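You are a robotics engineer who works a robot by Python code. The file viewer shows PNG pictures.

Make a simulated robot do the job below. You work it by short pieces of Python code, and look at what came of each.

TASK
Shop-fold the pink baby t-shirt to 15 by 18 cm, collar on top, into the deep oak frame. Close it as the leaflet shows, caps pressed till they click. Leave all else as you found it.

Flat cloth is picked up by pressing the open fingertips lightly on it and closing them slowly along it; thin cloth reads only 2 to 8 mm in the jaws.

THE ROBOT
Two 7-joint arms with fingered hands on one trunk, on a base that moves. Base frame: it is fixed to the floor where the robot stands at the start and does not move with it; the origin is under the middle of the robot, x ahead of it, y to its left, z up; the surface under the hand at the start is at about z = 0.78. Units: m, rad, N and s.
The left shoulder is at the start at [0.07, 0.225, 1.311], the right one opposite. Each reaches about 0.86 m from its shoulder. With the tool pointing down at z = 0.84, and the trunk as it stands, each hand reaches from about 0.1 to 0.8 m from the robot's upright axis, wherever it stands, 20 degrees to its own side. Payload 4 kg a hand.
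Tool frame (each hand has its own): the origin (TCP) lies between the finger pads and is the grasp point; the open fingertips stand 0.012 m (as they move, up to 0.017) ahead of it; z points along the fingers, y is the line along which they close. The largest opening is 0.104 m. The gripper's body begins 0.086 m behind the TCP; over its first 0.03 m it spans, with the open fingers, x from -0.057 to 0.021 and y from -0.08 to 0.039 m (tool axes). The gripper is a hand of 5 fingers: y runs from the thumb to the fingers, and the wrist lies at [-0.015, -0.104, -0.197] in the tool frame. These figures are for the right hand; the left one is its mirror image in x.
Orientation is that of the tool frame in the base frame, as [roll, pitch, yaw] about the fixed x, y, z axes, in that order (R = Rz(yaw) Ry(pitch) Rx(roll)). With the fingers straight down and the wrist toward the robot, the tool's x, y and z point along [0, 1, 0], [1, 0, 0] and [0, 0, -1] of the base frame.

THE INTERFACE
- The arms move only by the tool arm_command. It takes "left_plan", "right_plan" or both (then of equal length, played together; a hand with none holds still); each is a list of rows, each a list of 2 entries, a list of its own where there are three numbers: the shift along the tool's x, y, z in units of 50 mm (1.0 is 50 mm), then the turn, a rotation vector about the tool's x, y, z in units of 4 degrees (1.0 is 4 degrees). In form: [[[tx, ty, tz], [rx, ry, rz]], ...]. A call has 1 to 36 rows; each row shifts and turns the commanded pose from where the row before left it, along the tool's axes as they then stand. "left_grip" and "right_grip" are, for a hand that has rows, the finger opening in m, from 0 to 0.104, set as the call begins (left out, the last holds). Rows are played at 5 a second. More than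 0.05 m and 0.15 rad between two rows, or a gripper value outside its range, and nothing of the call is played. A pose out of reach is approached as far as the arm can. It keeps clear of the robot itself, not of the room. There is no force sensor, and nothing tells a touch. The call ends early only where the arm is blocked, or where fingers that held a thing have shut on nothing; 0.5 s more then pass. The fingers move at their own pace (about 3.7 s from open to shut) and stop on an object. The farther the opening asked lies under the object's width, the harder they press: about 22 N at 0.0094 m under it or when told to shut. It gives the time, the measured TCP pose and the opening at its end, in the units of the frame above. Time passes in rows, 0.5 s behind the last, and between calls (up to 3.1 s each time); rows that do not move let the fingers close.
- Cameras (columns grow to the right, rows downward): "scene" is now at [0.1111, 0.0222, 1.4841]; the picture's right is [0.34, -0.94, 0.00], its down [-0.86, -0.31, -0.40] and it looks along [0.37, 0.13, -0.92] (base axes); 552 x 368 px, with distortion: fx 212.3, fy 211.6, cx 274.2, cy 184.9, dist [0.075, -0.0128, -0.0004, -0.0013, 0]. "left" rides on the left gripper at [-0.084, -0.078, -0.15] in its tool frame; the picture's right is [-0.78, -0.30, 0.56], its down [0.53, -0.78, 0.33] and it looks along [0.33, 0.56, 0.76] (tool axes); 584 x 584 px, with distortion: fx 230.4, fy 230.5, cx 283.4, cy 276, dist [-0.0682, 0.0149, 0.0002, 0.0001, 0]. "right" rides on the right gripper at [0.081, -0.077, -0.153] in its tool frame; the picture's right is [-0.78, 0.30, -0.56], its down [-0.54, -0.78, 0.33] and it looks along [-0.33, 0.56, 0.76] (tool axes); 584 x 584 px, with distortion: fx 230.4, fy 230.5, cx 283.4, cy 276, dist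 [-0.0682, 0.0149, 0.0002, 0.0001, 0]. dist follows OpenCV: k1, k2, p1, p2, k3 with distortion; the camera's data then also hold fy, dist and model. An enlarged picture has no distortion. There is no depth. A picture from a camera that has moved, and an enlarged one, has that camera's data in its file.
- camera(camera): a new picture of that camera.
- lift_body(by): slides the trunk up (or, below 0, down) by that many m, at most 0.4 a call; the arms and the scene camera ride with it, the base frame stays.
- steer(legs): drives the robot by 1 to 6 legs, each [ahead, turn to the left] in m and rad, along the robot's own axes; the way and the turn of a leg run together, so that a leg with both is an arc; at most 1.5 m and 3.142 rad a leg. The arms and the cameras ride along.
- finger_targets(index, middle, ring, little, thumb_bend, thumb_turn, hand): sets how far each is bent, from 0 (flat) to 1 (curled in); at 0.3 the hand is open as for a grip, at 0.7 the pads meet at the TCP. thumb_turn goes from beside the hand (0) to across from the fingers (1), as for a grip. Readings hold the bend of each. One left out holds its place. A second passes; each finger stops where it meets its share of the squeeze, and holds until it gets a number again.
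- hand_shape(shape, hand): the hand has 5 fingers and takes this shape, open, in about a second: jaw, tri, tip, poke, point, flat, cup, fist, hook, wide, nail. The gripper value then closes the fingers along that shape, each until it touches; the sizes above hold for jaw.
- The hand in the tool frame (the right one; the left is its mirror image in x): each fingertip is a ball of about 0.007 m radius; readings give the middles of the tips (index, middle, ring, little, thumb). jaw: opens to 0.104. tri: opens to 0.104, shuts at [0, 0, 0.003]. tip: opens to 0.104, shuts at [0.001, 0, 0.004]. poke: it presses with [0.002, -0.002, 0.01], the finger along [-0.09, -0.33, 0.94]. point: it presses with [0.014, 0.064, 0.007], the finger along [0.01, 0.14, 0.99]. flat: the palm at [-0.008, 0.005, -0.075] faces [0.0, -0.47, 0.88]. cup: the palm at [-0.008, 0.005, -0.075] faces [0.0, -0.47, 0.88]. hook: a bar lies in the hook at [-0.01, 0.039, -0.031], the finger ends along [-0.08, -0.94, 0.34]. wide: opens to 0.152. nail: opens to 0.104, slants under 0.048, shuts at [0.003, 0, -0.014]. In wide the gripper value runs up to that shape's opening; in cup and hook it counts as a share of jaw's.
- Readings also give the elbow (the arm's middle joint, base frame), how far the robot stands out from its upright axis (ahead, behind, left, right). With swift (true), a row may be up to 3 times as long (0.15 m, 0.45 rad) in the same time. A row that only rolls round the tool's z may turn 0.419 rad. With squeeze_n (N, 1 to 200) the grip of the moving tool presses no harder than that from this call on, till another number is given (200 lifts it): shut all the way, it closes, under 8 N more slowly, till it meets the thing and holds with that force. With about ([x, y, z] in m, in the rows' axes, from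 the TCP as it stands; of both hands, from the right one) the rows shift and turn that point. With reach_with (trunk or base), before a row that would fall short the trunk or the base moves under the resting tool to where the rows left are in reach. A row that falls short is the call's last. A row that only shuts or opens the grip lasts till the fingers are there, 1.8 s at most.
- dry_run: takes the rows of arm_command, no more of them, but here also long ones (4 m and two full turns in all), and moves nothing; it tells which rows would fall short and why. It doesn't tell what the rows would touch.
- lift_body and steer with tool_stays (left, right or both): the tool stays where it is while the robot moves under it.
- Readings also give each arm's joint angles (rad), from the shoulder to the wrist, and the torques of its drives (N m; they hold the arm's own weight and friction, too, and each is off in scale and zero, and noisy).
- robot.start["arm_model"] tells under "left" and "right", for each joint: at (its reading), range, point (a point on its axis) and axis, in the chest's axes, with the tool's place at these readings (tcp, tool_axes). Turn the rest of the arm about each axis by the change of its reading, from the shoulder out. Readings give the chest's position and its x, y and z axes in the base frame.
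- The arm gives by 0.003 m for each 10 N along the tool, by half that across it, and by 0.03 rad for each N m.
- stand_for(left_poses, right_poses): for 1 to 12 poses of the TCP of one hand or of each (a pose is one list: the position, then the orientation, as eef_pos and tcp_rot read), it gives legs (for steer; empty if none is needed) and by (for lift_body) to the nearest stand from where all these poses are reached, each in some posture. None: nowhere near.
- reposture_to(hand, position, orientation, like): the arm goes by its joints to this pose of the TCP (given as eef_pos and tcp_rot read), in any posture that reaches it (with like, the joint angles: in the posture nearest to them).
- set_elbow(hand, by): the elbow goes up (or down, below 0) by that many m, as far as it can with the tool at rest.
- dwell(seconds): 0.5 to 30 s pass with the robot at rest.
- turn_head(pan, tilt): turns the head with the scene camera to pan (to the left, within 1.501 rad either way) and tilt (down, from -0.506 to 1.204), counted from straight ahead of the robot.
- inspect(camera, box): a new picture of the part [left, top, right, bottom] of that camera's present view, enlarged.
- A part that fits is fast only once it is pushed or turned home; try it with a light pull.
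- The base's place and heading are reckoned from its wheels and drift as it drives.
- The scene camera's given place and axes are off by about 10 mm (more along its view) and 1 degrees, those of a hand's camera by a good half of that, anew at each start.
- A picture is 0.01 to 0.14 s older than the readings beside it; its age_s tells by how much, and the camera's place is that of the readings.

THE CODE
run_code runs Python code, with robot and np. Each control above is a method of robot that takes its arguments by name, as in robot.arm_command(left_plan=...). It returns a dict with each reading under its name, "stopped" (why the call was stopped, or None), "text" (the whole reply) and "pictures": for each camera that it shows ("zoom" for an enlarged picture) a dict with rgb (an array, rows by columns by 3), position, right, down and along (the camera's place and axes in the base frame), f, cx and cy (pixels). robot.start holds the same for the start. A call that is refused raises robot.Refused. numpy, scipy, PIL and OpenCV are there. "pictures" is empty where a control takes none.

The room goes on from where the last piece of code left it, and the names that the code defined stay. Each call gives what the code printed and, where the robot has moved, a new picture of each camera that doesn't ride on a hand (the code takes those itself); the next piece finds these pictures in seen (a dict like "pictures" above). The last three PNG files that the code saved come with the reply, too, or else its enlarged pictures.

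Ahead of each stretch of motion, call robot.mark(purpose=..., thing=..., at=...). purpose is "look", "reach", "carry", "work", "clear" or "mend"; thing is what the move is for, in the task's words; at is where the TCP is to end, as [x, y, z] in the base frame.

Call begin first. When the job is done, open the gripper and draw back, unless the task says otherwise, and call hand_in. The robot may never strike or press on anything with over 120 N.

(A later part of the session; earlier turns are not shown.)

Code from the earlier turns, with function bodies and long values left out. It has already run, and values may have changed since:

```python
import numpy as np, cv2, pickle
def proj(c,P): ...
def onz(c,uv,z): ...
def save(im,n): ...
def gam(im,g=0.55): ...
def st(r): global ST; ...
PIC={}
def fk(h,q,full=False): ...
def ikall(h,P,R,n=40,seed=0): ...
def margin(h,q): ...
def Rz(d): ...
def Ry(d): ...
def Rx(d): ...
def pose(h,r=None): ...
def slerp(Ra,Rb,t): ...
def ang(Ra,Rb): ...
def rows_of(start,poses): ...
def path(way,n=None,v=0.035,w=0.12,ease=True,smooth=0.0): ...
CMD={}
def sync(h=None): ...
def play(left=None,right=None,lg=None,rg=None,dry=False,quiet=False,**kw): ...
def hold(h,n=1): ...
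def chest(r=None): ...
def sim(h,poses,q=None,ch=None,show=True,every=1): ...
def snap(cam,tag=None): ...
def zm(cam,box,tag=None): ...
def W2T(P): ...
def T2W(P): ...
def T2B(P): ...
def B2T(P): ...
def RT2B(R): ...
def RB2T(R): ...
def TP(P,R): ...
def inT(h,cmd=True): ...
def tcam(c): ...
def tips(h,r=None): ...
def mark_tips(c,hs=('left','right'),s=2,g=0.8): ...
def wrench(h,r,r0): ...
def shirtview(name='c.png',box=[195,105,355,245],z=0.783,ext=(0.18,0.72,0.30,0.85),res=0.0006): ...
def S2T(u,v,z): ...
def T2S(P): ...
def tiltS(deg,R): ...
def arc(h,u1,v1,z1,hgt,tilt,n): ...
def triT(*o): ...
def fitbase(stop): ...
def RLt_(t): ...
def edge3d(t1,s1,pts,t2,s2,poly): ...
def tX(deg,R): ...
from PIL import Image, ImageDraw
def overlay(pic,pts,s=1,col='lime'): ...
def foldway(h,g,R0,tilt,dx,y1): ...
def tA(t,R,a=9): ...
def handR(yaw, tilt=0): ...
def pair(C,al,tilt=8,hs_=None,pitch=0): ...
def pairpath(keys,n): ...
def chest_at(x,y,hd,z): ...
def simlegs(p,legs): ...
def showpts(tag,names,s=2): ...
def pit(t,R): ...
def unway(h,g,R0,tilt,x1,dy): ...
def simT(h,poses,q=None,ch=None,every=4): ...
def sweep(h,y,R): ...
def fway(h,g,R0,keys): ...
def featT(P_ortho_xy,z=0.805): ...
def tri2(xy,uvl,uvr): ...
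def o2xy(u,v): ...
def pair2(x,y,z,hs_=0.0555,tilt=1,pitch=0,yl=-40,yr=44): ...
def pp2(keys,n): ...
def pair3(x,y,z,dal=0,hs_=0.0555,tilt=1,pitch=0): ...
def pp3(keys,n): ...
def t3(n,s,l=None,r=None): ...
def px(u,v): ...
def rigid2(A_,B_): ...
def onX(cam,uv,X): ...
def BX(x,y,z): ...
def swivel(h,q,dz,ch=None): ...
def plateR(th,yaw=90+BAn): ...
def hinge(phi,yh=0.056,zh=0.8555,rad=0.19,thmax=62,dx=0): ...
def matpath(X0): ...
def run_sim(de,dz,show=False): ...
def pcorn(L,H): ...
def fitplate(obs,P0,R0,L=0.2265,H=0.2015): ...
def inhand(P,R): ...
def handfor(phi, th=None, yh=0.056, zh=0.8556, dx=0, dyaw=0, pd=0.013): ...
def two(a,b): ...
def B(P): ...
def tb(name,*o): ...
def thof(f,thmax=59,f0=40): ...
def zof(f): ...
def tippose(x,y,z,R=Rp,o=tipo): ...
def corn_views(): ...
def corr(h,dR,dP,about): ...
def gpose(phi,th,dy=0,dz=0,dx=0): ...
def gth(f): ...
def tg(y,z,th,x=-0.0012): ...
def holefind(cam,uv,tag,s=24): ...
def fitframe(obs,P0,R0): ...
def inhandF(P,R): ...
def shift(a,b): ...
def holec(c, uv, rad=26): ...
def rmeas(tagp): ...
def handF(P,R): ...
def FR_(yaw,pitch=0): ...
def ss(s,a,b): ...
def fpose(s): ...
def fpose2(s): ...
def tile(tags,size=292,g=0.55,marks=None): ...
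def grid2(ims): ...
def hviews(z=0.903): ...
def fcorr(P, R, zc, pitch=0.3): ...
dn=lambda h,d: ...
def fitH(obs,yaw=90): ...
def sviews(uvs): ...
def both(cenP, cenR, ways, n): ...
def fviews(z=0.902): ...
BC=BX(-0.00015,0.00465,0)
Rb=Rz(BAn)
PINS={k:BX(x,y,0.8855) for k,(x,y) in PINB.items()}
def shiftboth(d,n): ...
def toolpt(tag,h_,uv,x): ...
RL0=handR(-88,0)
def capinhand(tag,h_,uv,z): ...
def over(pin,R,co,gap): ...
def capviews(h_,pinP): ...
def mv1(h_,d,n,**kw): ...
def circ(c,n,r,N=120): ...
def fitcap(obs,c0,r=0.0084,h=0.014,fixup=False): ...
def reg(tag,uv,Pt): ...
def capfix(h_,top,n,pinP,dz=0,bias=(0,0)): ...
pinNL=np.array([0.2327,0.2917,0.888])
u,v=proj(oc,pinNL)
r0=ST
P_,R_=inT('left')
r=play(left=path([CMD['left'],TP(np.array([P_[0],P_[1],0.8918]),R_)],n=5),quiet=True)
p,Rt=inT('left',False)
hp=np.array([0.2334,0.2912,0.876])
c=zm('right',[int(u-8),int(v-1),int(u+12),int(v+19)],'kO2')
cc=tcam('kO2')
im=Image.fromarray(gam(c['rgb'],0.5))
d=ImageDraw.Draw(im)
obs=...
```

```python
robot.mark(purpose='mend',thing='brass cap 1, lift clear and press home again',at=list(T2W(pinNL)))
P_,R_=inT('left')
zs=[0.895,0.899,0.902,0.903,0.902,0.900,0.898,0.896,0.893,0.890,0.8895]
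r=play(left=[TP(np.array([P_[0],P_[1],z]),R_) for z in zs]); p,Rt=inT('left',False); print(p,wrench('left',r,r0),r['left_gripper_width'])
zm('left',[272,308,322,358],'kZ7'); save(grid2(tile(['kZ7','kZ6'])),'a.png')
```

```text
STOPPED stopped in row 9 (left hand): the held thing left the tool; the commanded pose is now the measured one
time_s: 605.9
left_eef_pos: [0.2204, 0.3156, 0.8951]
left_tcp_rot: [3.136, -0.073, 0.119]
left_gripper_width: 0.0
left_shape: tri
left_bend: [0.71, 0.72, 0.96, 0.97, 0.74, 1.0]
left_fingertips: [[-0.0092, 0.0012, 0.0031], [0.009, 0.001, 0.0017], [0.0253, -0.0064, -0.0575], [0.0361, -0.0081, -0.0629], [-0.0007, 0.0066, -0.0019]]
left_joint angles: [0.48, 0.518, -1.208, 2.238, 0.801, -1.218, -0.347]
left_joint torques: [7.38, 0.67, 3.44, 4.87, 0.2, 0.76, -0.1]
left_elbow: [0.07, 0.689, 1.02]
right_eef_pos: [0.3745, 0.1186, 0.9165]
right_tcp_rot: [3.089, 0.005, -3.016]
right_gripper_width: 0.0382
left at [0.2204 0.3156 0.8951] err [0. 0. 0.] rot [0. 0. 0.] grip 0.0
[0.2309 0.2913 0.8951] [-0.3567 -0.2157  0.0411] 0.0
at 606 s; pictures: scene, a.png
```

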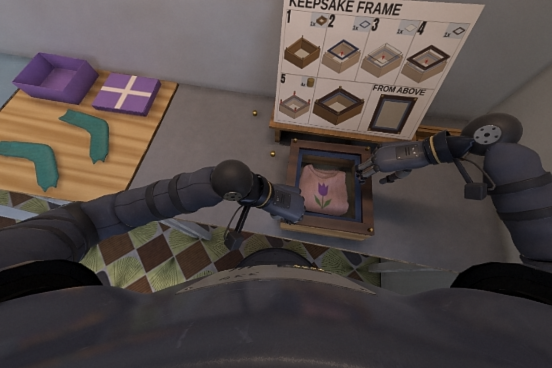

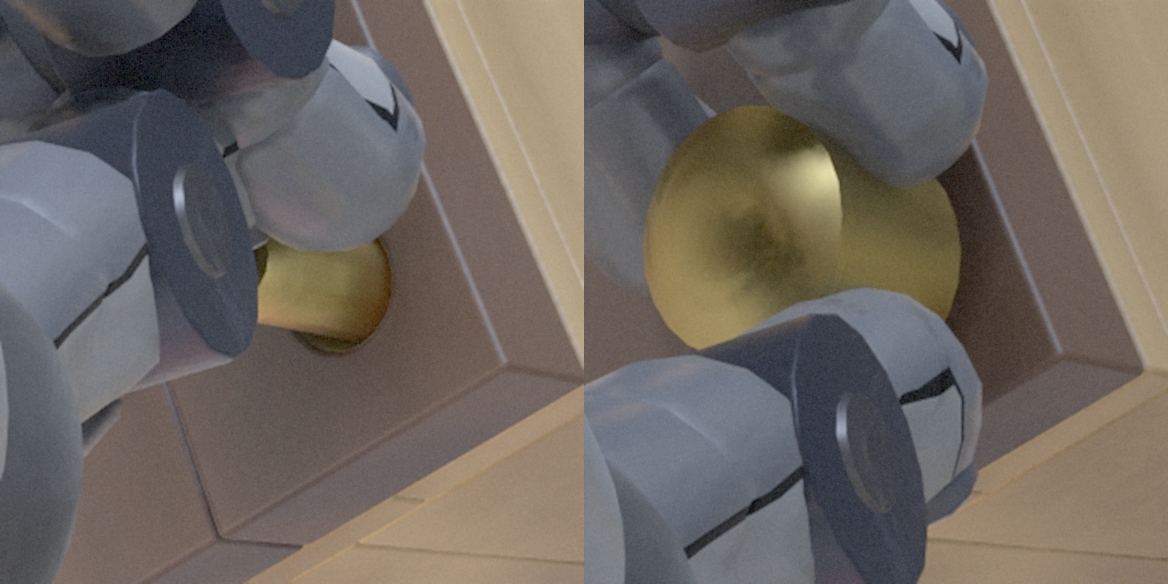

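```python
c=snap('left','l_x'); d=snap('right','r_x'); save(two(gam(c['rgb'],0.6),gam(d['rgb'],0.6)),'a.png')
c=zm('scene',[230,110,530,310],'s_x'); save(gam(c['rgb'],0.6),'b.png')
c=zm('scene',[250,170,400,270],'s_x2'); save(gam(c['rgb'],0.6),'c.png')
```

```text
at 606 s; pictures: a.png, b.png, c.png
```

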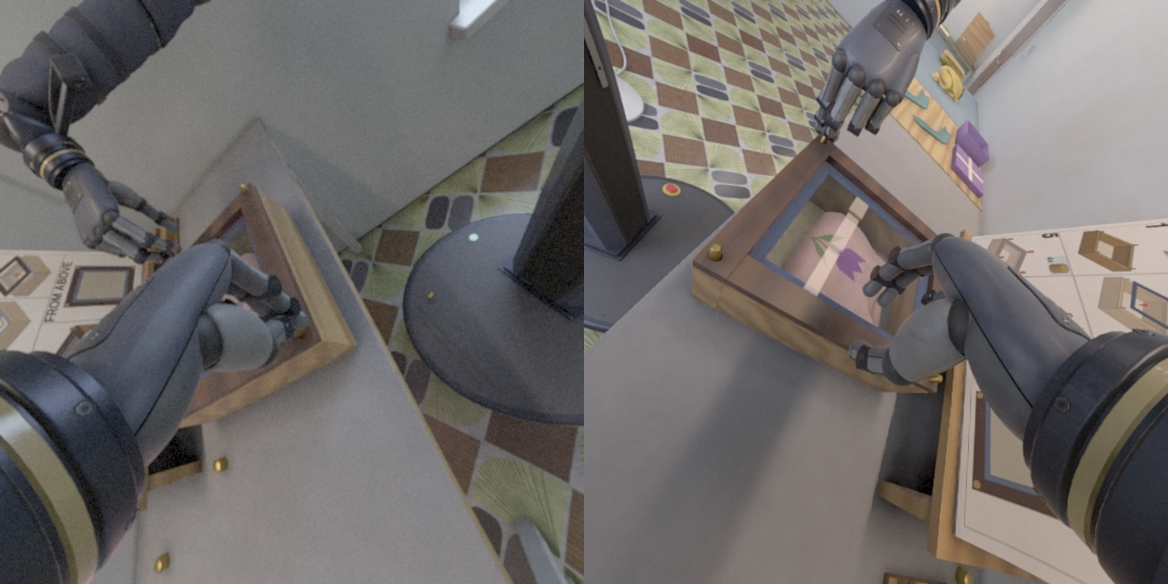

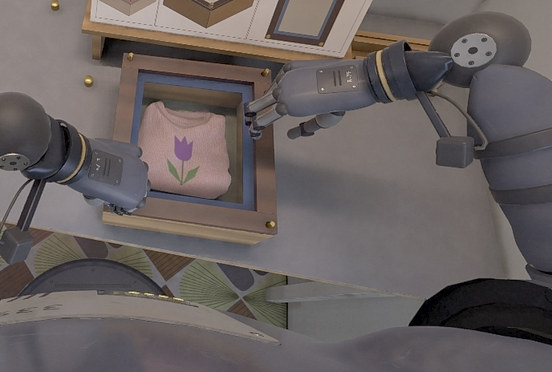

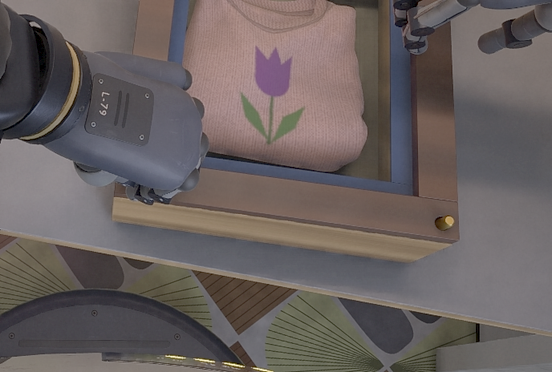

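```python
c=zm('left',[410,275,450,315],'x1'); d=zm('left',[390,190,584,430],'x2'); save(two(gam(c['rgb'],0.5),gam(d['rgb'],0.5)),'a.png')
r=st(robot.dwell(seconds=2))
c=zm('left',[410,275,450,315],'x3'); d=zm('left',[390,190,584,430],'x4'); save(two(gam(c['rgb'],0.5),gam(d['rgb'],0.5)),'b.png')
print(r['text'])
```

```text
time_s: 607.9
left_eef_pos: [0.2219, 0.3159, 0.8953]
left_tcp_rot: [3.136, -0.077, 0.121]
left_gripper_width: 0.0
left_shape: tri
left_bend: [0.71, 0.72, 1.0, 1.0, 0.73, 1.0]
left_fingertips: [[-0.0108, -0.0007, 0.0037], [0.0077, 0.0002, 0.0016], [0.0247, -0.0057, -0.0629], [0.0367, -0.0055, -0.0684], [-0.0017, 0.0053, -0.0049]]
left_joint angles: [0.48, 0.518, -1.206, 2.238, 0.799, -1.216, -0.347]
left_joint torques: [6.25, 0.36, 1.68, 5.29, 1.43, -0.09, 0.11]
left_elbow: [0.07, 0.689, 1.02]
right_eef_pos: [0.3747, 0.1187, 0.9162]
right_tcp_rot: [3.089, 0.005, -3.016]
right_gripper_width: 0.0382
right_shape: tri
right_bend: [0.56, 0.56, 0.95, 0.96, 0.55, 1.0]
right_fingertips: [[0.0089, 0.0258, 0.0042], [-0.0084, 0.0248, 0.0033], [-0.026, -0.0075, -0.056], [-0.035, -0.0078, -0.0613], [0.0003, -0.0269, 0.0031]]
right_joint angles: [-0.098, 0.794, 0.005, 2.049, 1.431, -1.464, -1.054]
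right_joint torques: [5.63, 7.99, 4.99, 4.29, 0.68, 0.46, 0.06]
right_elbow: [0.143, -0.153, 1.047]
trunk travel left (down, up): [-0.774, 0.166]
robot x, y, heading: [-0.0409, 0.2781, 0.264]
stands out: [0.42, 0.27, 0.44, 0.54]
chest position: [-0.0396, 0.2744, 1.2793]
chest axes: [[0.9664, 0.257, -0.0004], [-0.257, 0.9664, 0.0001], [0.0005, 0.0, 1.0]]
head pan, tilt: [-0.002, 1.15]
at 608 s; pictures: scene, a.png, b.png
```

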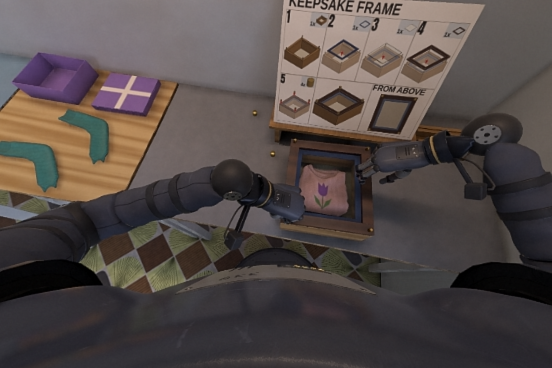

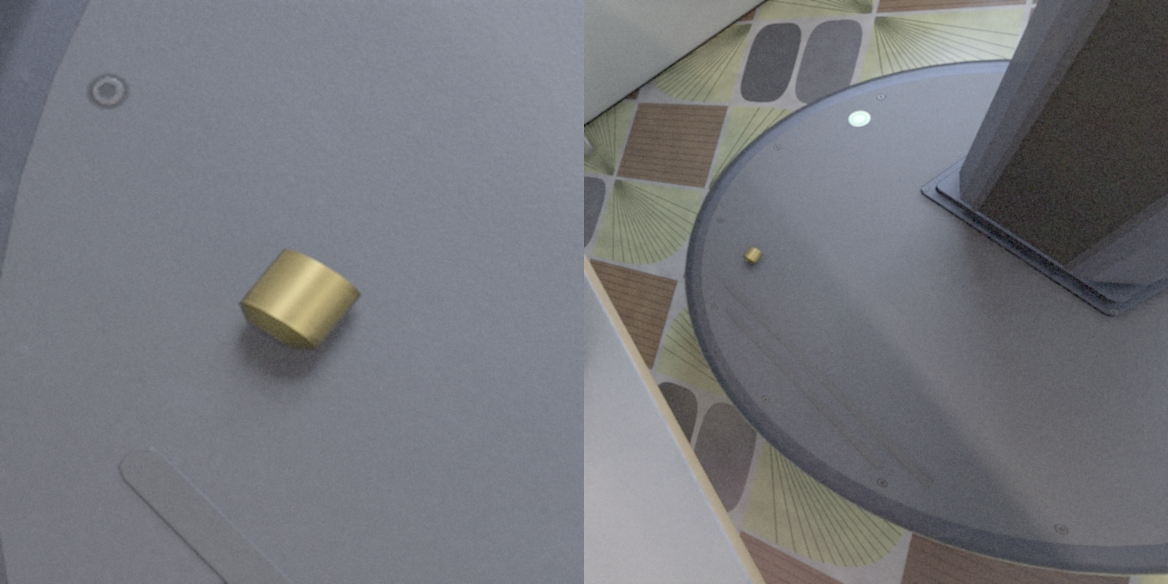

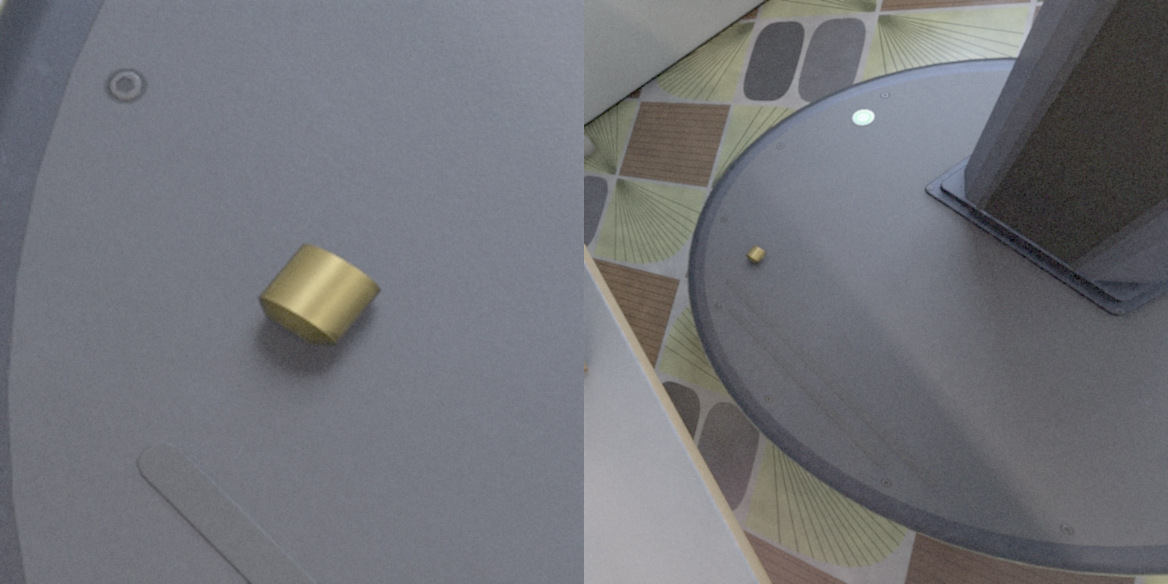

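```python
robot.mark(purpose='clear',thing='near left pin',at=list(T2W(np.array([0.245,0.305,0.925]))))
P_,R_=inT('left')
r=play(left=[TP(P_+[0,0,0.001],R_),TP(P_+[0,0,0.004],R_)]+path([TP(P_+[0,0,0.004],R_),TP(P_+[0.002,0.002,0.02],R_),TP(P_+[0.014,0.014,0.032],RL0)],n=4),lg=0.028,squeeze_n=10)
HS=[((0.007,0.021,0.004),0.008),((0.007,0.027,-0.012),0.011),((0.007,0.038,-0.032),0.012),((0.007,0.039,-0.052),0.011),((0.008,0.039,-0.073),0.013),
    ((-0.028,0.036,-0.075),0.012),((-0.027,0.025,-0.035),0.012),((-0.025,0.002,-0.035),0.011),((-0.046,0.03,-0.082),0.012),((-0.042,0.018,-0.045),0.011),((-0.038,-0.002,-0.045),0.01),
    ((0,-0.022,0.003),0.008),((0,-0.033,-0.02),0.012),((0,-0.04,-0.05),0.017),((0,-0.04,-0.085),0.025),
    ((-0.015,-0.05,-0.145),0.042),((-0.015,-0.078,-0.172),0.045),((-0.015,-0.104,-0.197),0.047),((0.085,-0.085,-0.165),0.032),((0.04,-0.095,-0.18),0.018)]
for x in(-0.04,-0.018,0.004): HS+=[((x,0.018,-0.09),0.018),((x,-0.01,-0.11),0.02)]
HSmid=[((-0.010,y,z),rr) for (x,y,z),rr in HS[:5]]
def boxd(P,lo,hi): return np.linalg.norm(np.maximum(0,np.maximum(np.array(lo)-P,P-np.array(hi))),axis=1)
def clear(h_,P,R,mid=True,show=False):
    S=HS+(HSmid if mid else [((-0.010,0.039,-0.073),0.012),((-0.010,0.028,-0.033),0.012),((-0.010,0.003,-0.033),0.011)])
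    Q=np.array([s[0] for s in S])*([1,1,1] if h_=='right' else [-1,1,1]); rr=np.array([s[1] for s in S]); Q=P+Q@R.T
    Qb=(Q-BC)@Rb; u=np.array([0.146,0,0.264]); u/=np.linalg.norm(u); nn=np.array([-u[2],0,u[0]]); Ql=np.c_[(Q-[0.544,0,0.88])@u,Q[:,1],(Q-[0.544,0,0.88])@nn]
    d=dict(wall=0.74-Q[:,0],rwall=Q[:,1]+0.3205,box=boxd(Qb,[-0.137,-0.122,0.78],[0.137,0.122,0.875]),plat=boxd(Q,[0.527,-0.059,0.861],[0.745,0.394,0.876]),
        legL=boxd(Q,[0.532,0.359,0.78],[0.745,0.376,0.87]),legR=boxd(Q,[0.53,-0.039,0.78],[0.745,-0.023,0.87]),leaf=boxd(Ql,[0,-0.046,-0.008],[0.31,0.382,0.002]),rack=boxd(Q,[0.563,-0.266,0.78],[0.669,-0.103,0.812]))
    d={k:(v-rr).min() for k,v in d.items()}
    if show: print({k:round(v,3) for k,v in d.items() if v<0.05})
    return min(d.values())
CB=np.array([0.4777,0.3728,0.796]); CC=np.array([0.6435,0.4738,0.796])
for yaw in range(-150,31,15):
    for tl,pt in((0,0),(6,0),(6,6)):
        R_=pit(pt,handR(yaw,tl)); print(yaw,tl,pt,'%.3f'%min(clear('left',CB+[0,0,dz],R_) for dz in(0,0.02,0.04,0.06,0.08)),end=' | ')
    print()
```

```text
left at [0.2332 0.3309 0.9274] err [0.0613 0.1433 0.3   ] rot [ 0.11 -0.16 -0.14] grip 0.0282
-150 0 0 -0.010 | -150 6 0 -0.017 | -150 6 6 -0.008 | 
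-135 0 0 -0.005 | -135 6 0 -0.005 | -135 6 6 0.002 | 
-120 0 0 0.002 | -120 6 0 0.003 | -120 6 6 0.008 | 
-105 0 0 0.000 | -105 6 0 -0.001 | -105 6 6 0.006 | 
-90 0 0 -0.008 | -90 6 0 -0.006 | -90 6 6 0.001 | 
-75 0 0 -0.010 | -75 6 0 -0.007 | -75 6 6 -0.001 | 
-60 0 0 -0.010 | -60 6 0 -0.007 | -60 6 6 0.000 | 
-45 0 0 -0.010 | -45 6 0 -0.007 | -45 6 6 0.002 | 
-30 0 0 -0.008 | -30 6 0 -0.001 | -30 6 6 0.006 | 
-15 0 0 -0.005 | -15 6 0 0.001 | -15 6 6 0.005 | 
0 0 0 -0.003 | 0 6 0 0.003 | 0 6 6 0.007 | 
15 0 0 -0.003 | 15 6 0 0.002 | 15 6 6 0.006 | 
30 0 0 -0.001 | 30 6 0 0.004 | 30 6 6 0.008 |
at 610 s; pictures: scene
```

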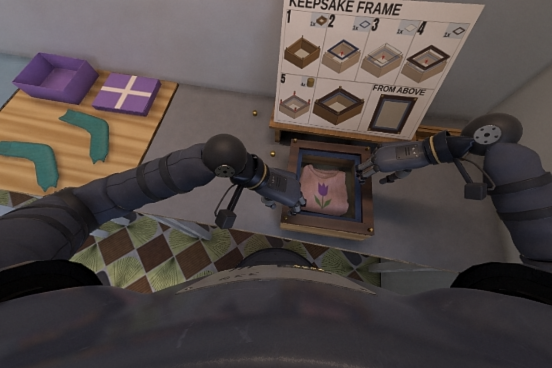

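```python
res=[]
for yaw in range(-130,21,5):
    for tl in(0,4,8):
        for rl in(-10,-5,0,5,10):
            R_=handR(yaw,tl)@Ry(rl)
            c_=min(clear('left',CB+np.array([-0.3*dz,0.1*dz,dz]),R_) for dz in(0,0.02,0.04,0.06,0.08)); res.append((c_,yaw,tl,rl))
res.sort(reverse=True); print([(round(a,4),b,c,d) for a,b,c,d in res[:25]])
print('C')
for yaw in(-60,-45,-30,-15,0,15):
    for tl,rl in((0,0),(6,0),(6,6),(6,-6)):
        R_=handR(yaw,tl)@Ry(rl); pth=path([CMD['left'],TP(CC+[-0.1,0,0.12],R_),TP(CC,R_)],n=20); q=sim('left',pth,show=False)[-1]; cp,cR=chest(); e=np.linalg.norm(cR@fk('left',q,True)[0]+cp-pth[-1][0])
        print(yaw,tl,rl,'cl %.3f e %.3f elb %.2f'%(clear('left',CC,R_),e,q[3]),end=' | ')
    print()
```

```text
[(np.float64(0.0148), -125, 8, 10), (np.float64(0.0147), -115, 4, 10), (np.float64(0.0143), -120, 4, 10), (np.float64(0.0141), -120, 8, 10), (np.float64(0.014), -130, 8, 10), (np.float64(0.0137), -110, 4, 10), (np.float64(0.0136), -115, 8, 10), (np.float64(0.0134), -125, 4, 10), (np.float64(0.0133), -110, 8, 10), (np.float64(0.013), -105, 4, 10), (np.float64(0.0127), -130, 4, 10), (np.float64(0.0117), -105, 8, 10), (np.float64(0.0114), -100, 4, 10), (np.float64(0.0111), -125, 8, 5), (np.float64(0.011), 20, 8, -10), (np.float64(0.0109), -115, 4, 5), (np.float64(0.0104), -100, 8, 10), (np.float64(0.0102), -120, 8, 5), (np.float64(0.0101), -95, 4, 10), (np.float64(0.01), 15, 8, -10), (np.float64(0.01), -120, 4, 5), (np.float64(0.0098), -100, 0, 10), (np.float64(0.0096), -115, 0, 10), (np.float64(0.0096), -105, 0, 10), (np.float64(0.0095), -110, 0, 10)]
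C
-60 0 0 cl 0.029 e 0.037 elb 0.05 | -60 6 0 cl 0.034 e 0.035 elb 0.06 | -60 6 6 cl 0.032 e 0.017 elb 0.05 | -60 6 -6 cl 0.027 e 0.055 elb 0.30 | 
-45 0 0 cl 0.031 e 0.013 elb 0.08 | -45 6 0 cl 0.037 e 0.004 elb 0.19 | -45 6 6 cl 0.034 e 0.000 elb 0.49 | -45 6 -6 cl 0.031 e 0.026 elb 0.30 | 
-30 0 0 cl 0.036 e 0.000 elb 0.46 | -30 6 0 cl 0.043 e 0.000 elb 0.60 | -30 6 6 cl 0.038 e 0.000 elb 0.72 | -30 6 -6 cl 0.038 e 0.000 elb 0.40 | 
-15 0 0 cl 0.020 e 0.000 elb 0.65 | -15 6 0 cl 0.030 e 0.000 elb 0.77 | -15 6 6 cl 0.021 e 0.000 elb 0.82 | -15 6 -6 cl 0.042 e 0.000 elb 0.70 | 
0 0 0 cl -0.007 e 0.000 elb 0.73 | 0 6 0 cl 0.003 e 0.000 elb 0.84 | 0 6 6 cl -0.003 e 0.000 elb 0.83 | 0 6 -6 cl 0.014 e 0.000 elb 0.83 | 
15 0 0 cl -0.029 e 0.000 elb 0.71 | 15 6 0 cl -0.020 e 0.000 elb 0.82 | 15 6 6 cl -0.029 e 0.000 elb 0.76 | 15 6 -6 cl -0.011 e 0.000 elb 0.86 |
at 610 s; pictures: none, as the robot has not moved
```

```python
RB_=handR(-108,3)@Ry(9); print(RB_.round(3))
robot.mark(purpose='reach',thing='brass cap 2',at=list(T2W(CB)))
pl=path([CMD['left'],TP(np.array([0.35,0.37,0.925]),handR(-98,2)@Ry(4)),TP(CB+[-0.035,0.01,0.085],RB_)],n=10,smooth=0.25)
simT('left',pl); print(min(clear('left',B2T(p),RB2T(R)) for p,R in pl))
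r=play(left=pl,lg=0.028)
def look(h_,pts,tagp,s=20):
    cc=tcam(snap(h_,tagp)); tags=[]
    for k,Q in pts.items():
        u,v=proj(cc,np.array(Q))
        if s<u<584-s and s<v<584-s: zm(h_,[int(u-s),int(v-s),int(u+s),int(v+s)],tagp+k); tags.append(tagp+k)
    return tags
pinFL=np.array([0.4817,0.3014,0.888])
t=look('left',dict(c=CB,p=pinFL-[0,0,0.006]),'b1'); save(grid2(tile(t+['b1'])),'a.png')
```

```text
[[ 0.942 -0.309  0.133]
 [-0.297 -0.95  -0.098]
 [ 0.156  0.052 -0.986]]
l 0 e0.000 [ 0.58  0.54 -1.12  2.21  1.03 -1.28 -0.38] elb [0.137 0.686 1.04 ] wr [0.266 0.417 1.124]
l 4 e0.000 [ 0.7   0.56 -1.05  1.9   1.34 -1.23 -0.87] elb [0.16  0.698 1.065] wr [0.363 0.466 1.108]
l 8 e0.000 [ 0.8   0.44 -1.03  1.47  1.51 -1.28 -1.36] elb [0.198 0.669 1.073] wr [0.456 0.496 1.076]
l 9 e0.000 [ 0.8   0.43 -1.03  1.43  1.51 -1.28 -1.4 ] elb [0.202 0.665 1.074] wr [0.463 0.497 1.072]
0.03665608161664623
left at [0.4236 0.4249 0.881 ] err [ 0.0872 -0.1121 -0.    ] rot [ 0.13  0.2  -0.19] grip 0.0282
at 612 s; pictures: scene, a.png
```

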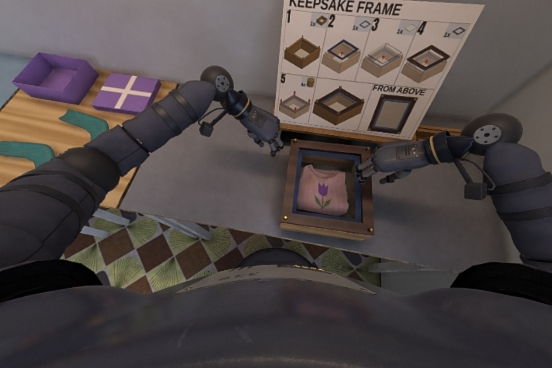

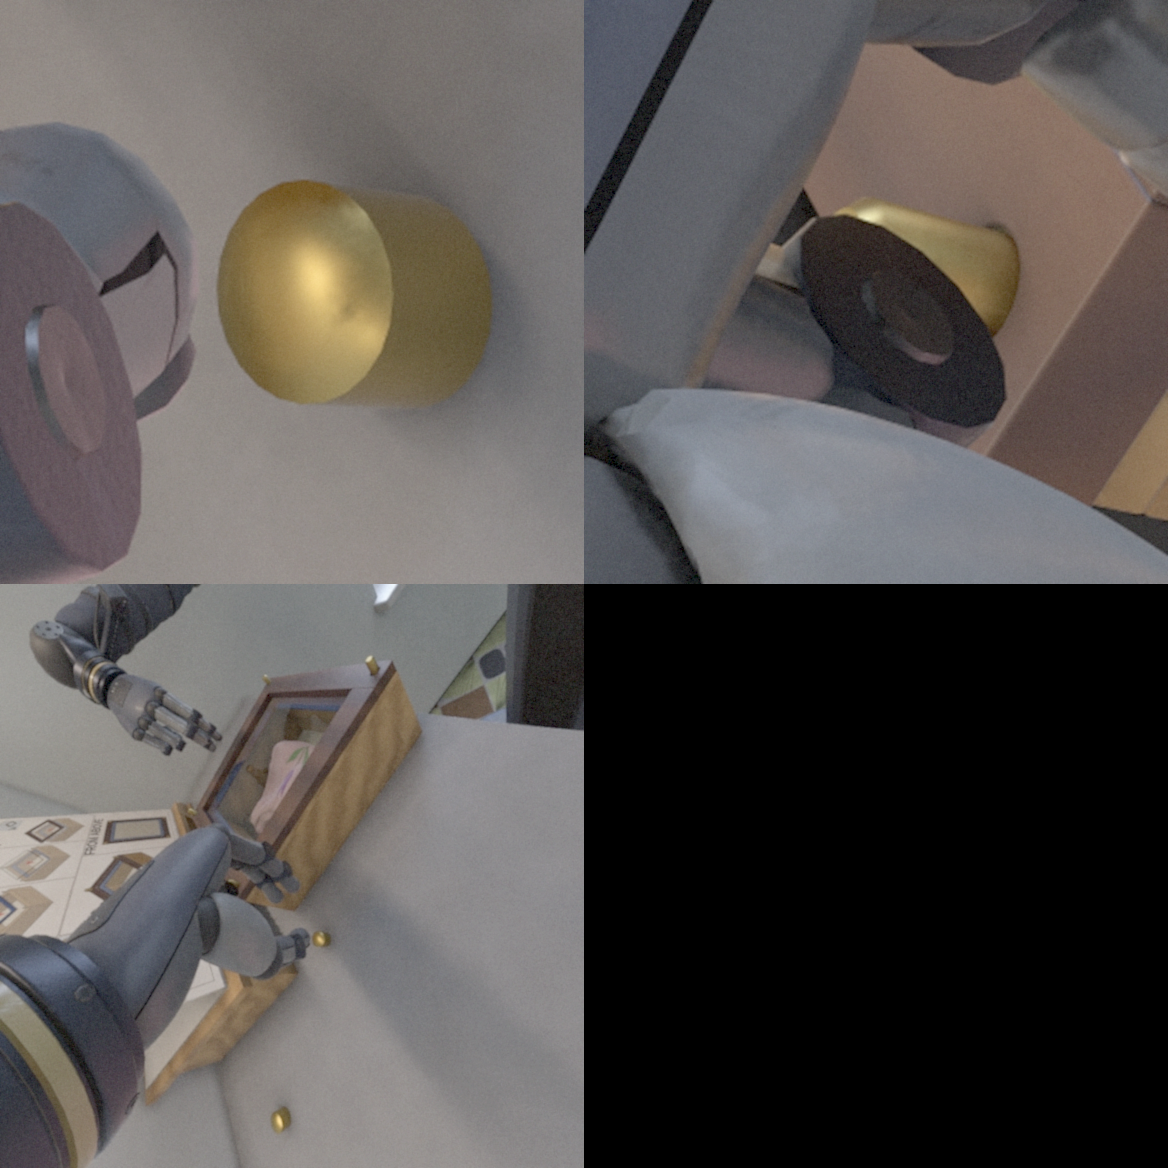

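```python
sc=tcam(snap('scene'))
for k in PINS:
    u,v=proj(sc,PINS[k]-[0,0,0.005]); zm('scene',[int(u-12),int(v-8),int(u+12),int(v+8)],'P'+k)
save(grid2(tile(['PFL','PFR','PNL','PNR'])),'b.png')
print(onz(tcam('b1c'),(305,292),0.797),onz(tcam('b1c'),(305,292),0.794))
Q=onz(tcam('b1c'),(305,292),0.7955); CB=np.array([Q[0],Q[1],0.7957])
r=play(left=path([CMD['left'],TP(CB+[-0.012,0.003,0.045],RB_),TP(CB+[-0.003,0.001,0.02],RB_)],n=6))
t=look('left',dict(c=CB),'b2',s=30); save(grid2(tile(t+['b2'])),'a.png')
```

```text
[0.4763 0.3744 0.797 ] [0.4777 0.3729 0.794 ]
left at [0.4558 0.4194 0.8158] err [ 0.3891 -0.1938  0.1   ] rot [ 0.13  0.2  -0.08] grip 0.0282
at 614 s; pictures: scene, b.png, a.png
```

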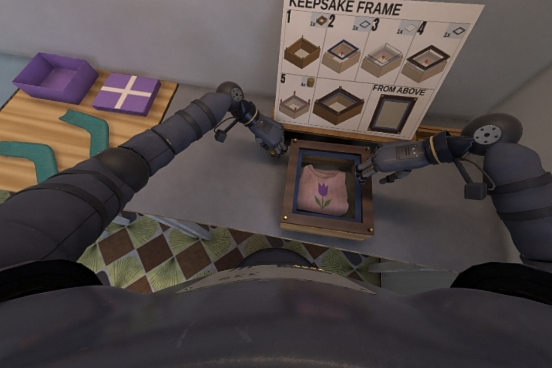

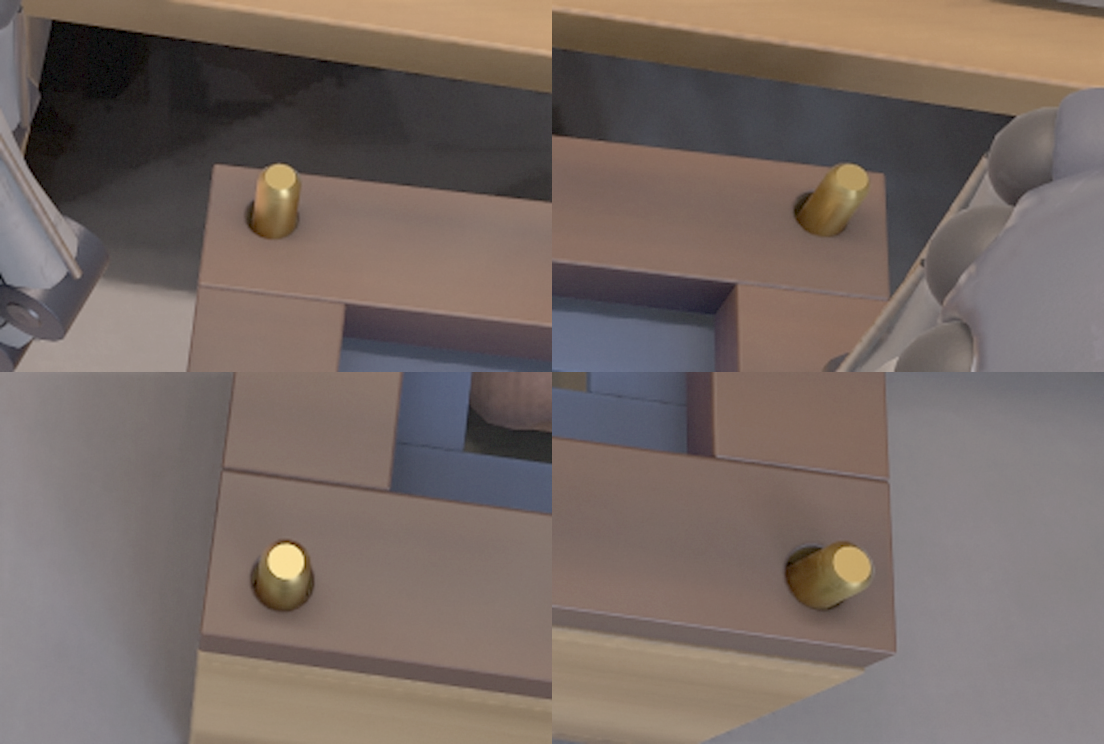

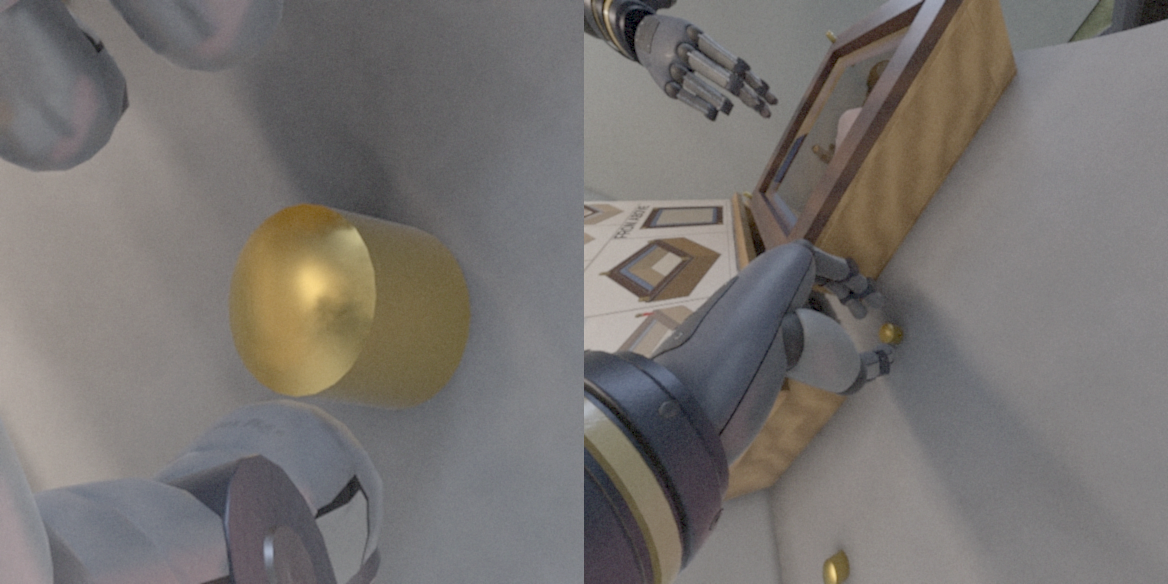

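```python
print(triT(('b1c',1,(305,292)),('b2c',1,(302,300)),('cB',1,(251,314)))); print(triT(('b1c',1,(305,292)),('b2c',1,(302,300))))
print([onz(tcam('b2c'),(302,300),z).round(4) for z in(0.794,0.7955,0.797)])
for k,uv in (('FL',(280,177)),('FR',(298,177)),('NL',(285,189)),('NR',(299,193))): print(k,onz(tcam('P'+k),uv,0.8855),PINS[k])
print('corners',[onz(tcam('P'+k),uv,0.8715).round(4) for k,uv in (('FL',(213,164)),('FR',(333,174)),('NL',(202,263)),('NR',(343,281)))])
print(inT('left',False)[0],B2T(tips('left'))[[0,1,4]])
```

```text
(array([0.4778, 0.3727, 0.7936]), [0.0001, 0.0002, 0.0001])
(array([0.478 , 0.3725, 0.7931]), [0.0001, 0.0001])
[array([0.4774, 0.3731, 0.794 ]), array([0.4767, 0.3741, 0.7955]), array([0.476 , 0.3751, 0.797 ])]
FL [0.4812 0.3006 0.8855] [0.4821 0.3004 0.8855]
FR [0.4897 0.0818 0.8855] [0.4907 0.081  0.8855]
NL [0.2328 0.2907 0.8855] [0.2331 0.2907 0.8855]
NR [0.2413 0.0717 0.8855] [0.2417 0.0713 0.8855]
corners [array([0.492 , 0.3137, 0.8715]), array([0.5017, 0.0701, 0.8715]), array([0.2222, 0.3019, 0.8715]), array([0.2326, 0.0593, 0.8715])]
[0.4744 0.3744 0.8158] [[0.4599 0.3563 0.8117]
 [0.4767 0.3518 0.8157]
 [0.4826 0.3951 0.8122]]
at 614 s; pictures: none, as the robot has not moved
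```

```python
r0=ST
r=play(left=path([CMD['left'],TP(np.array([0.4772,0.3738,0.7925]),RB_)],n=4),lg=0.026); print(wrench('left',r,r0))
r=play(left=hold('left',3),lg=0.0,squeeze_n=10); print(r['left_gripper_width'],np.array(r['left_fingertips'])[[0,1,4]])
zm('left',[266,302,316,352],'b3')
robot.mark(purpose='carry',thing='brass cap 2',at=list(T2W(pinFL)))
pl=path([CMD['left'],TP(np.array([0.465,0.377,0.84]),RB_),TP(np.array([0.455,0.37,0.895]),RB_),TP(np.array([0.468,0.325,0.925]),RB_)],n=12,smooth=0.2)
print(min(clear('left',B2T(p),RB2T(R)) for p,R in pl))
r=play(left=pl); print(r['left_gripper_width'])
zm('left',[266,302,316,352],'b4'); t=look('left',dict(p=pinFL-[0,0,0.006]),'b4',s=25); save(grid2(tile(['b3','b4c' if 0 else 'b4']+t)),'a.png')
```

```text
left at [0.4585 0.4186 0.7934] err [-0.1612 -0.4251  0.9   ] rot [ 0.21  0.06 -0.06] grip 0.027
[ 0.6078 -0.1505  0.8662]
left at [0.4589 0.4187 0.7932] err [ 0.2388 -0.3251  0.7   ] rot [ 0.13  0.2  -0.08] grip 0.0088
0.0088 [[-0.0094  0.0082  0.0039]
 [ 0.0077  0.011   0.0036]
 [ 0.0004 -0.0133  0.0039]]
0.013896695296228143
left at [0.4542 0.3693 0.925 ] err [ 0.4901 -0.3129 -0.    ] rot [ 0.24  0.17 -0.06] grip 0.0076
0.0076
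at 621 s; pictures: scene, a.png
```

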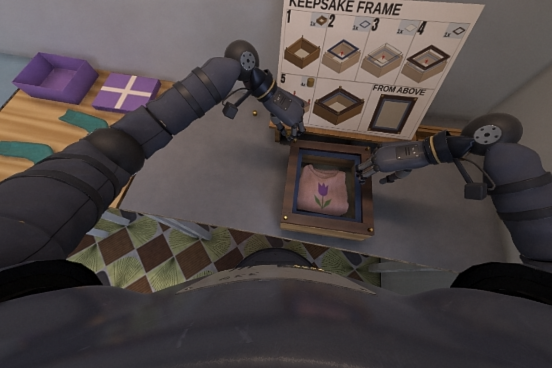

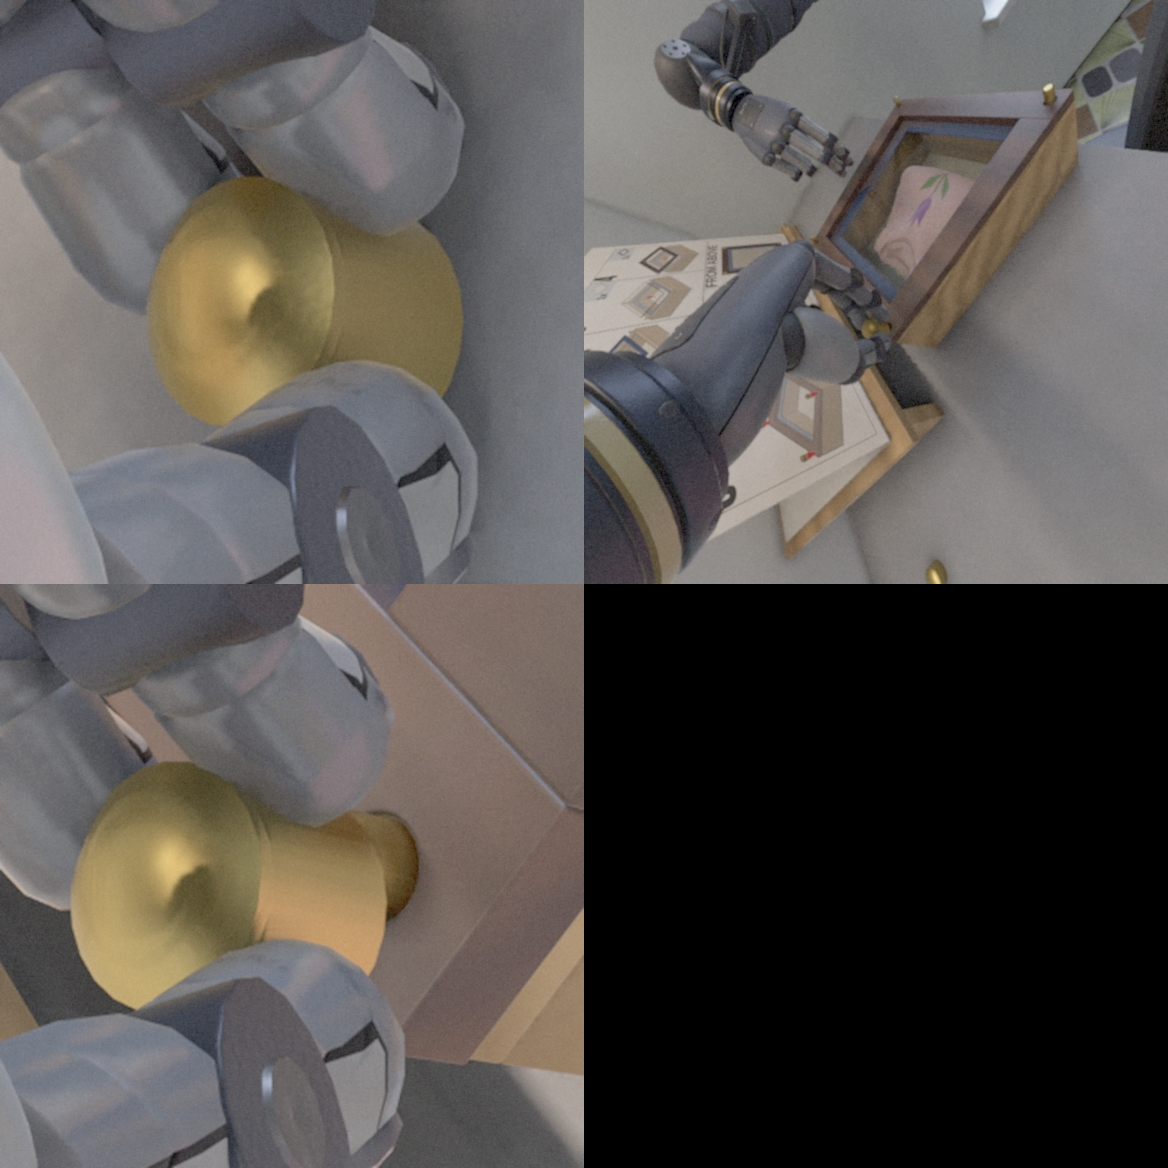

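```python
obs=[('b3','t',[(255,177),(300,193),(327,240),(334,300),(322,355),(220,425),(172,395),(149,325),(160,250),(200,195)]),('b3','b',[(425,225),(452,265),(463,320),(455,372)])]
t3,n3=fitcap(obs,np.array([0.4778,0.3727,0.7936]))
cB_=capinhand('b3','left',proj(tcam('b3'),t3),0.7936); print(cB_)
pinFL=np.array([0.4812,0.3015,0.888])
tgt=over(pinFL,RB_,cB_,0.005); print(B2T(tgt[0]),clear('left',B2T(tgt[0]),RB_,show=True),clear('left',B2T(tgt[0])-[0,0,0.02],RB_,show=True))
r=play(left=path([CMD['left'],TP(B2T(tgt[0])+[-0.002,0.003,0.008],RB_),tgt],n=6))
zm('left',[266,296,330,360],'b5'); zm('scene',[281,130,305,146],'b5s'); save(grid2(tile(['b5','b5s'])),'a.png')
```

```text
top [0.4775 0.3733 0.7948] bottom [0.4777 0.3732 0.7809] tilt [-0.9  0.4] rms 1.08
[ 0.0011  0.0009 -0.0002]
{'box': np.float64(0.02), 'plat': np.float64(0.039)}
{'box': np.float64(-0.0), 'plat': np.float64(0.032), 'legL': np.float64(0.049), 'leaf': np.float64(0.044)}
[0.4804 0.3026 0.9066] 0.019654854308142074 -0.000345145691857944
left at [0.4689 0.3484 0.9062] err [ 0.8601 -0.0146 -0.3947] rot [ 0.24  0.17 -0.06] grip 0.008
at 622 s; pictures: scene, a.png
```

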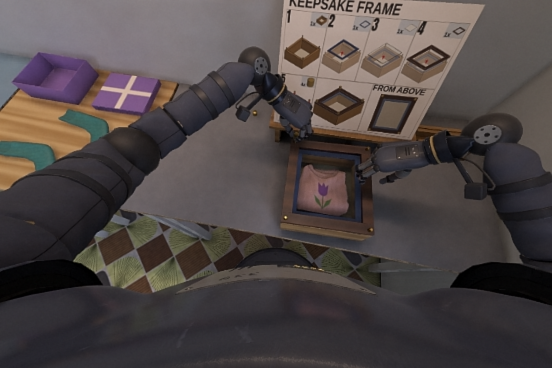

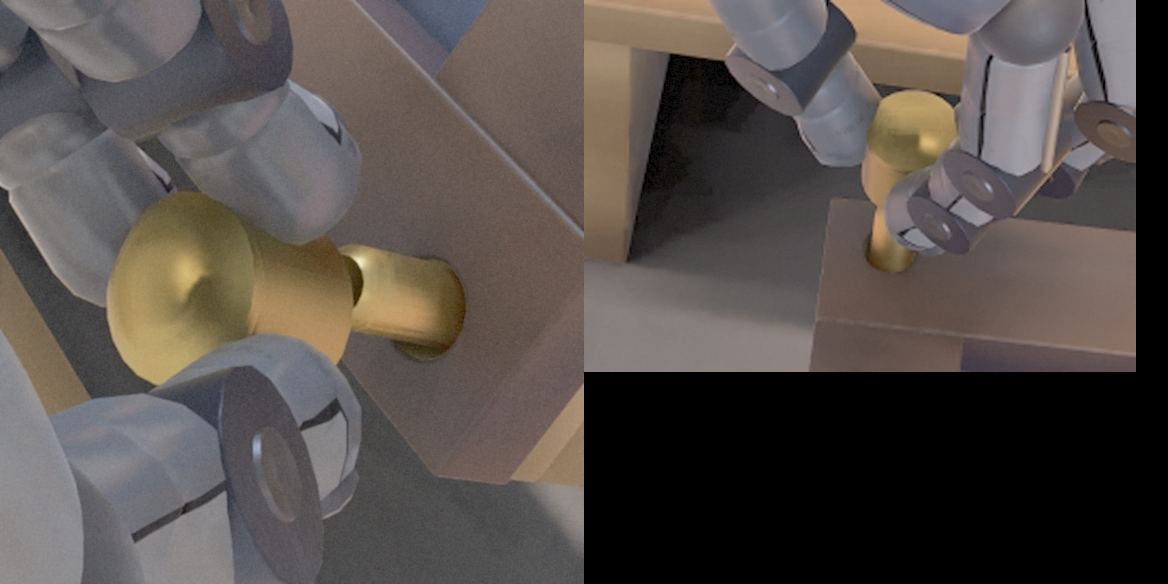

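```python
cnFL,e=triT(('b5',1,(436,476)),('b5s',1,(247,198))); print('corner',cnFL,e,triT(('b5',1,(584,233)),('b4p',1,(567,221))),triT(('b5',1,(584,233)),('b5s',1,(232,319))))
reg('b5',(436,476),cnFL); reg('b5s',(247,198),cnFL); reg('PFL',(213,164),cnFL)
print('pin top',triT(('b5',1,(344,288)),('PFL',1,(280,177))),'pin top by height',onz(tcam('PFL'),(280,177),cnFL[2]+0.014),onz(tcam('b5'),(344,288),cnFL[2]+0.014))
obs=[('b5','t',[(190,192),(226,206),(248,240),(255,285),(247,335),(158,386),(123,355),(108,295),(120,240),(150,205)]),('b5','b',[(333,240),(350,270),(354,305),(346,350)]),
     ('b5s','t',[(330,90),(295,102),(283,131),(297,160),(326,171),(360,160),(374,130),(362,102)]),('b5s','b',[(279,180),(290,203),(305,210)])]
ct,cn_=fitcap(obs,np.array([0.481,0.301,0.906]))
```

```text
corner [0.489  0.3137 0.8748] [0.0004, 0.0004] (array([0.4752, 0.2875, 0.8344]), [0.0009, 0.0009]) (array([0.4602, 0.312 , 0.8785]), [0.0002, 0.0002])
reg b5 [ 0.3 -0.1  0.2]
reg b5s [-0.3  0.1 -0.2]
reg PFL [-0.3  0.1 -0.2]
pin top (array([0.4794, 0.3007, 0.887 ]), [0.0002, 0.0002]) pin top by height [0.4783 0.3006 0.8888] [0.4785 0.302  0.8888]
top [0.4831 0.3005 0.9064] bottom [0.4833 0.2999 0.8924] tilt [-1.   2.5] rms 2.12
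at 622 s; pictures: none, as the robot has not moved
```

```python
print(triT(('b5',1,(428,308)),('b5s',1,(307,251))),triT(('b5',1,(428,308)),('PFL',1,(273,217))))
def drawcyl(tag,items):
    cc=tcam(tag); im=Image.fromarray(gam(PIC[tag]['rgb'],0.55)); d=ImageDraw.Draw(im)
    for c_,n_,rr,col in items: d.line([tuple(proj(cc,q)) for q in circ(np.array(c_),np.array(n_,float),rr,60)],fill=col,width=1)
    return np.array(im)
up=[0,0,1.]; pp=np.array([0.4789,0.3009,0.8745])
it=[(pp,up,0.005,'lime'),(pp,up,0.004,'cyan'),(pp+[0,0,0.0135],up,0.0028,'cyan'),(ct,cn_,0.0084,'red'),(ct-cn_*0.014,cn_,0.0084,'red')]
save(grid2([drawcyl(t,it) for t in('b5','b5s','PFL')]),'a.png')
```

```text
(array([0.4796, 0.301 , 0.874 ]), [0.0002, 0.0002]) (array([0.4796, 0.301 , 0.874 ]), [0.0002, 0.0002])
at 622 s; pictures: a.png
```

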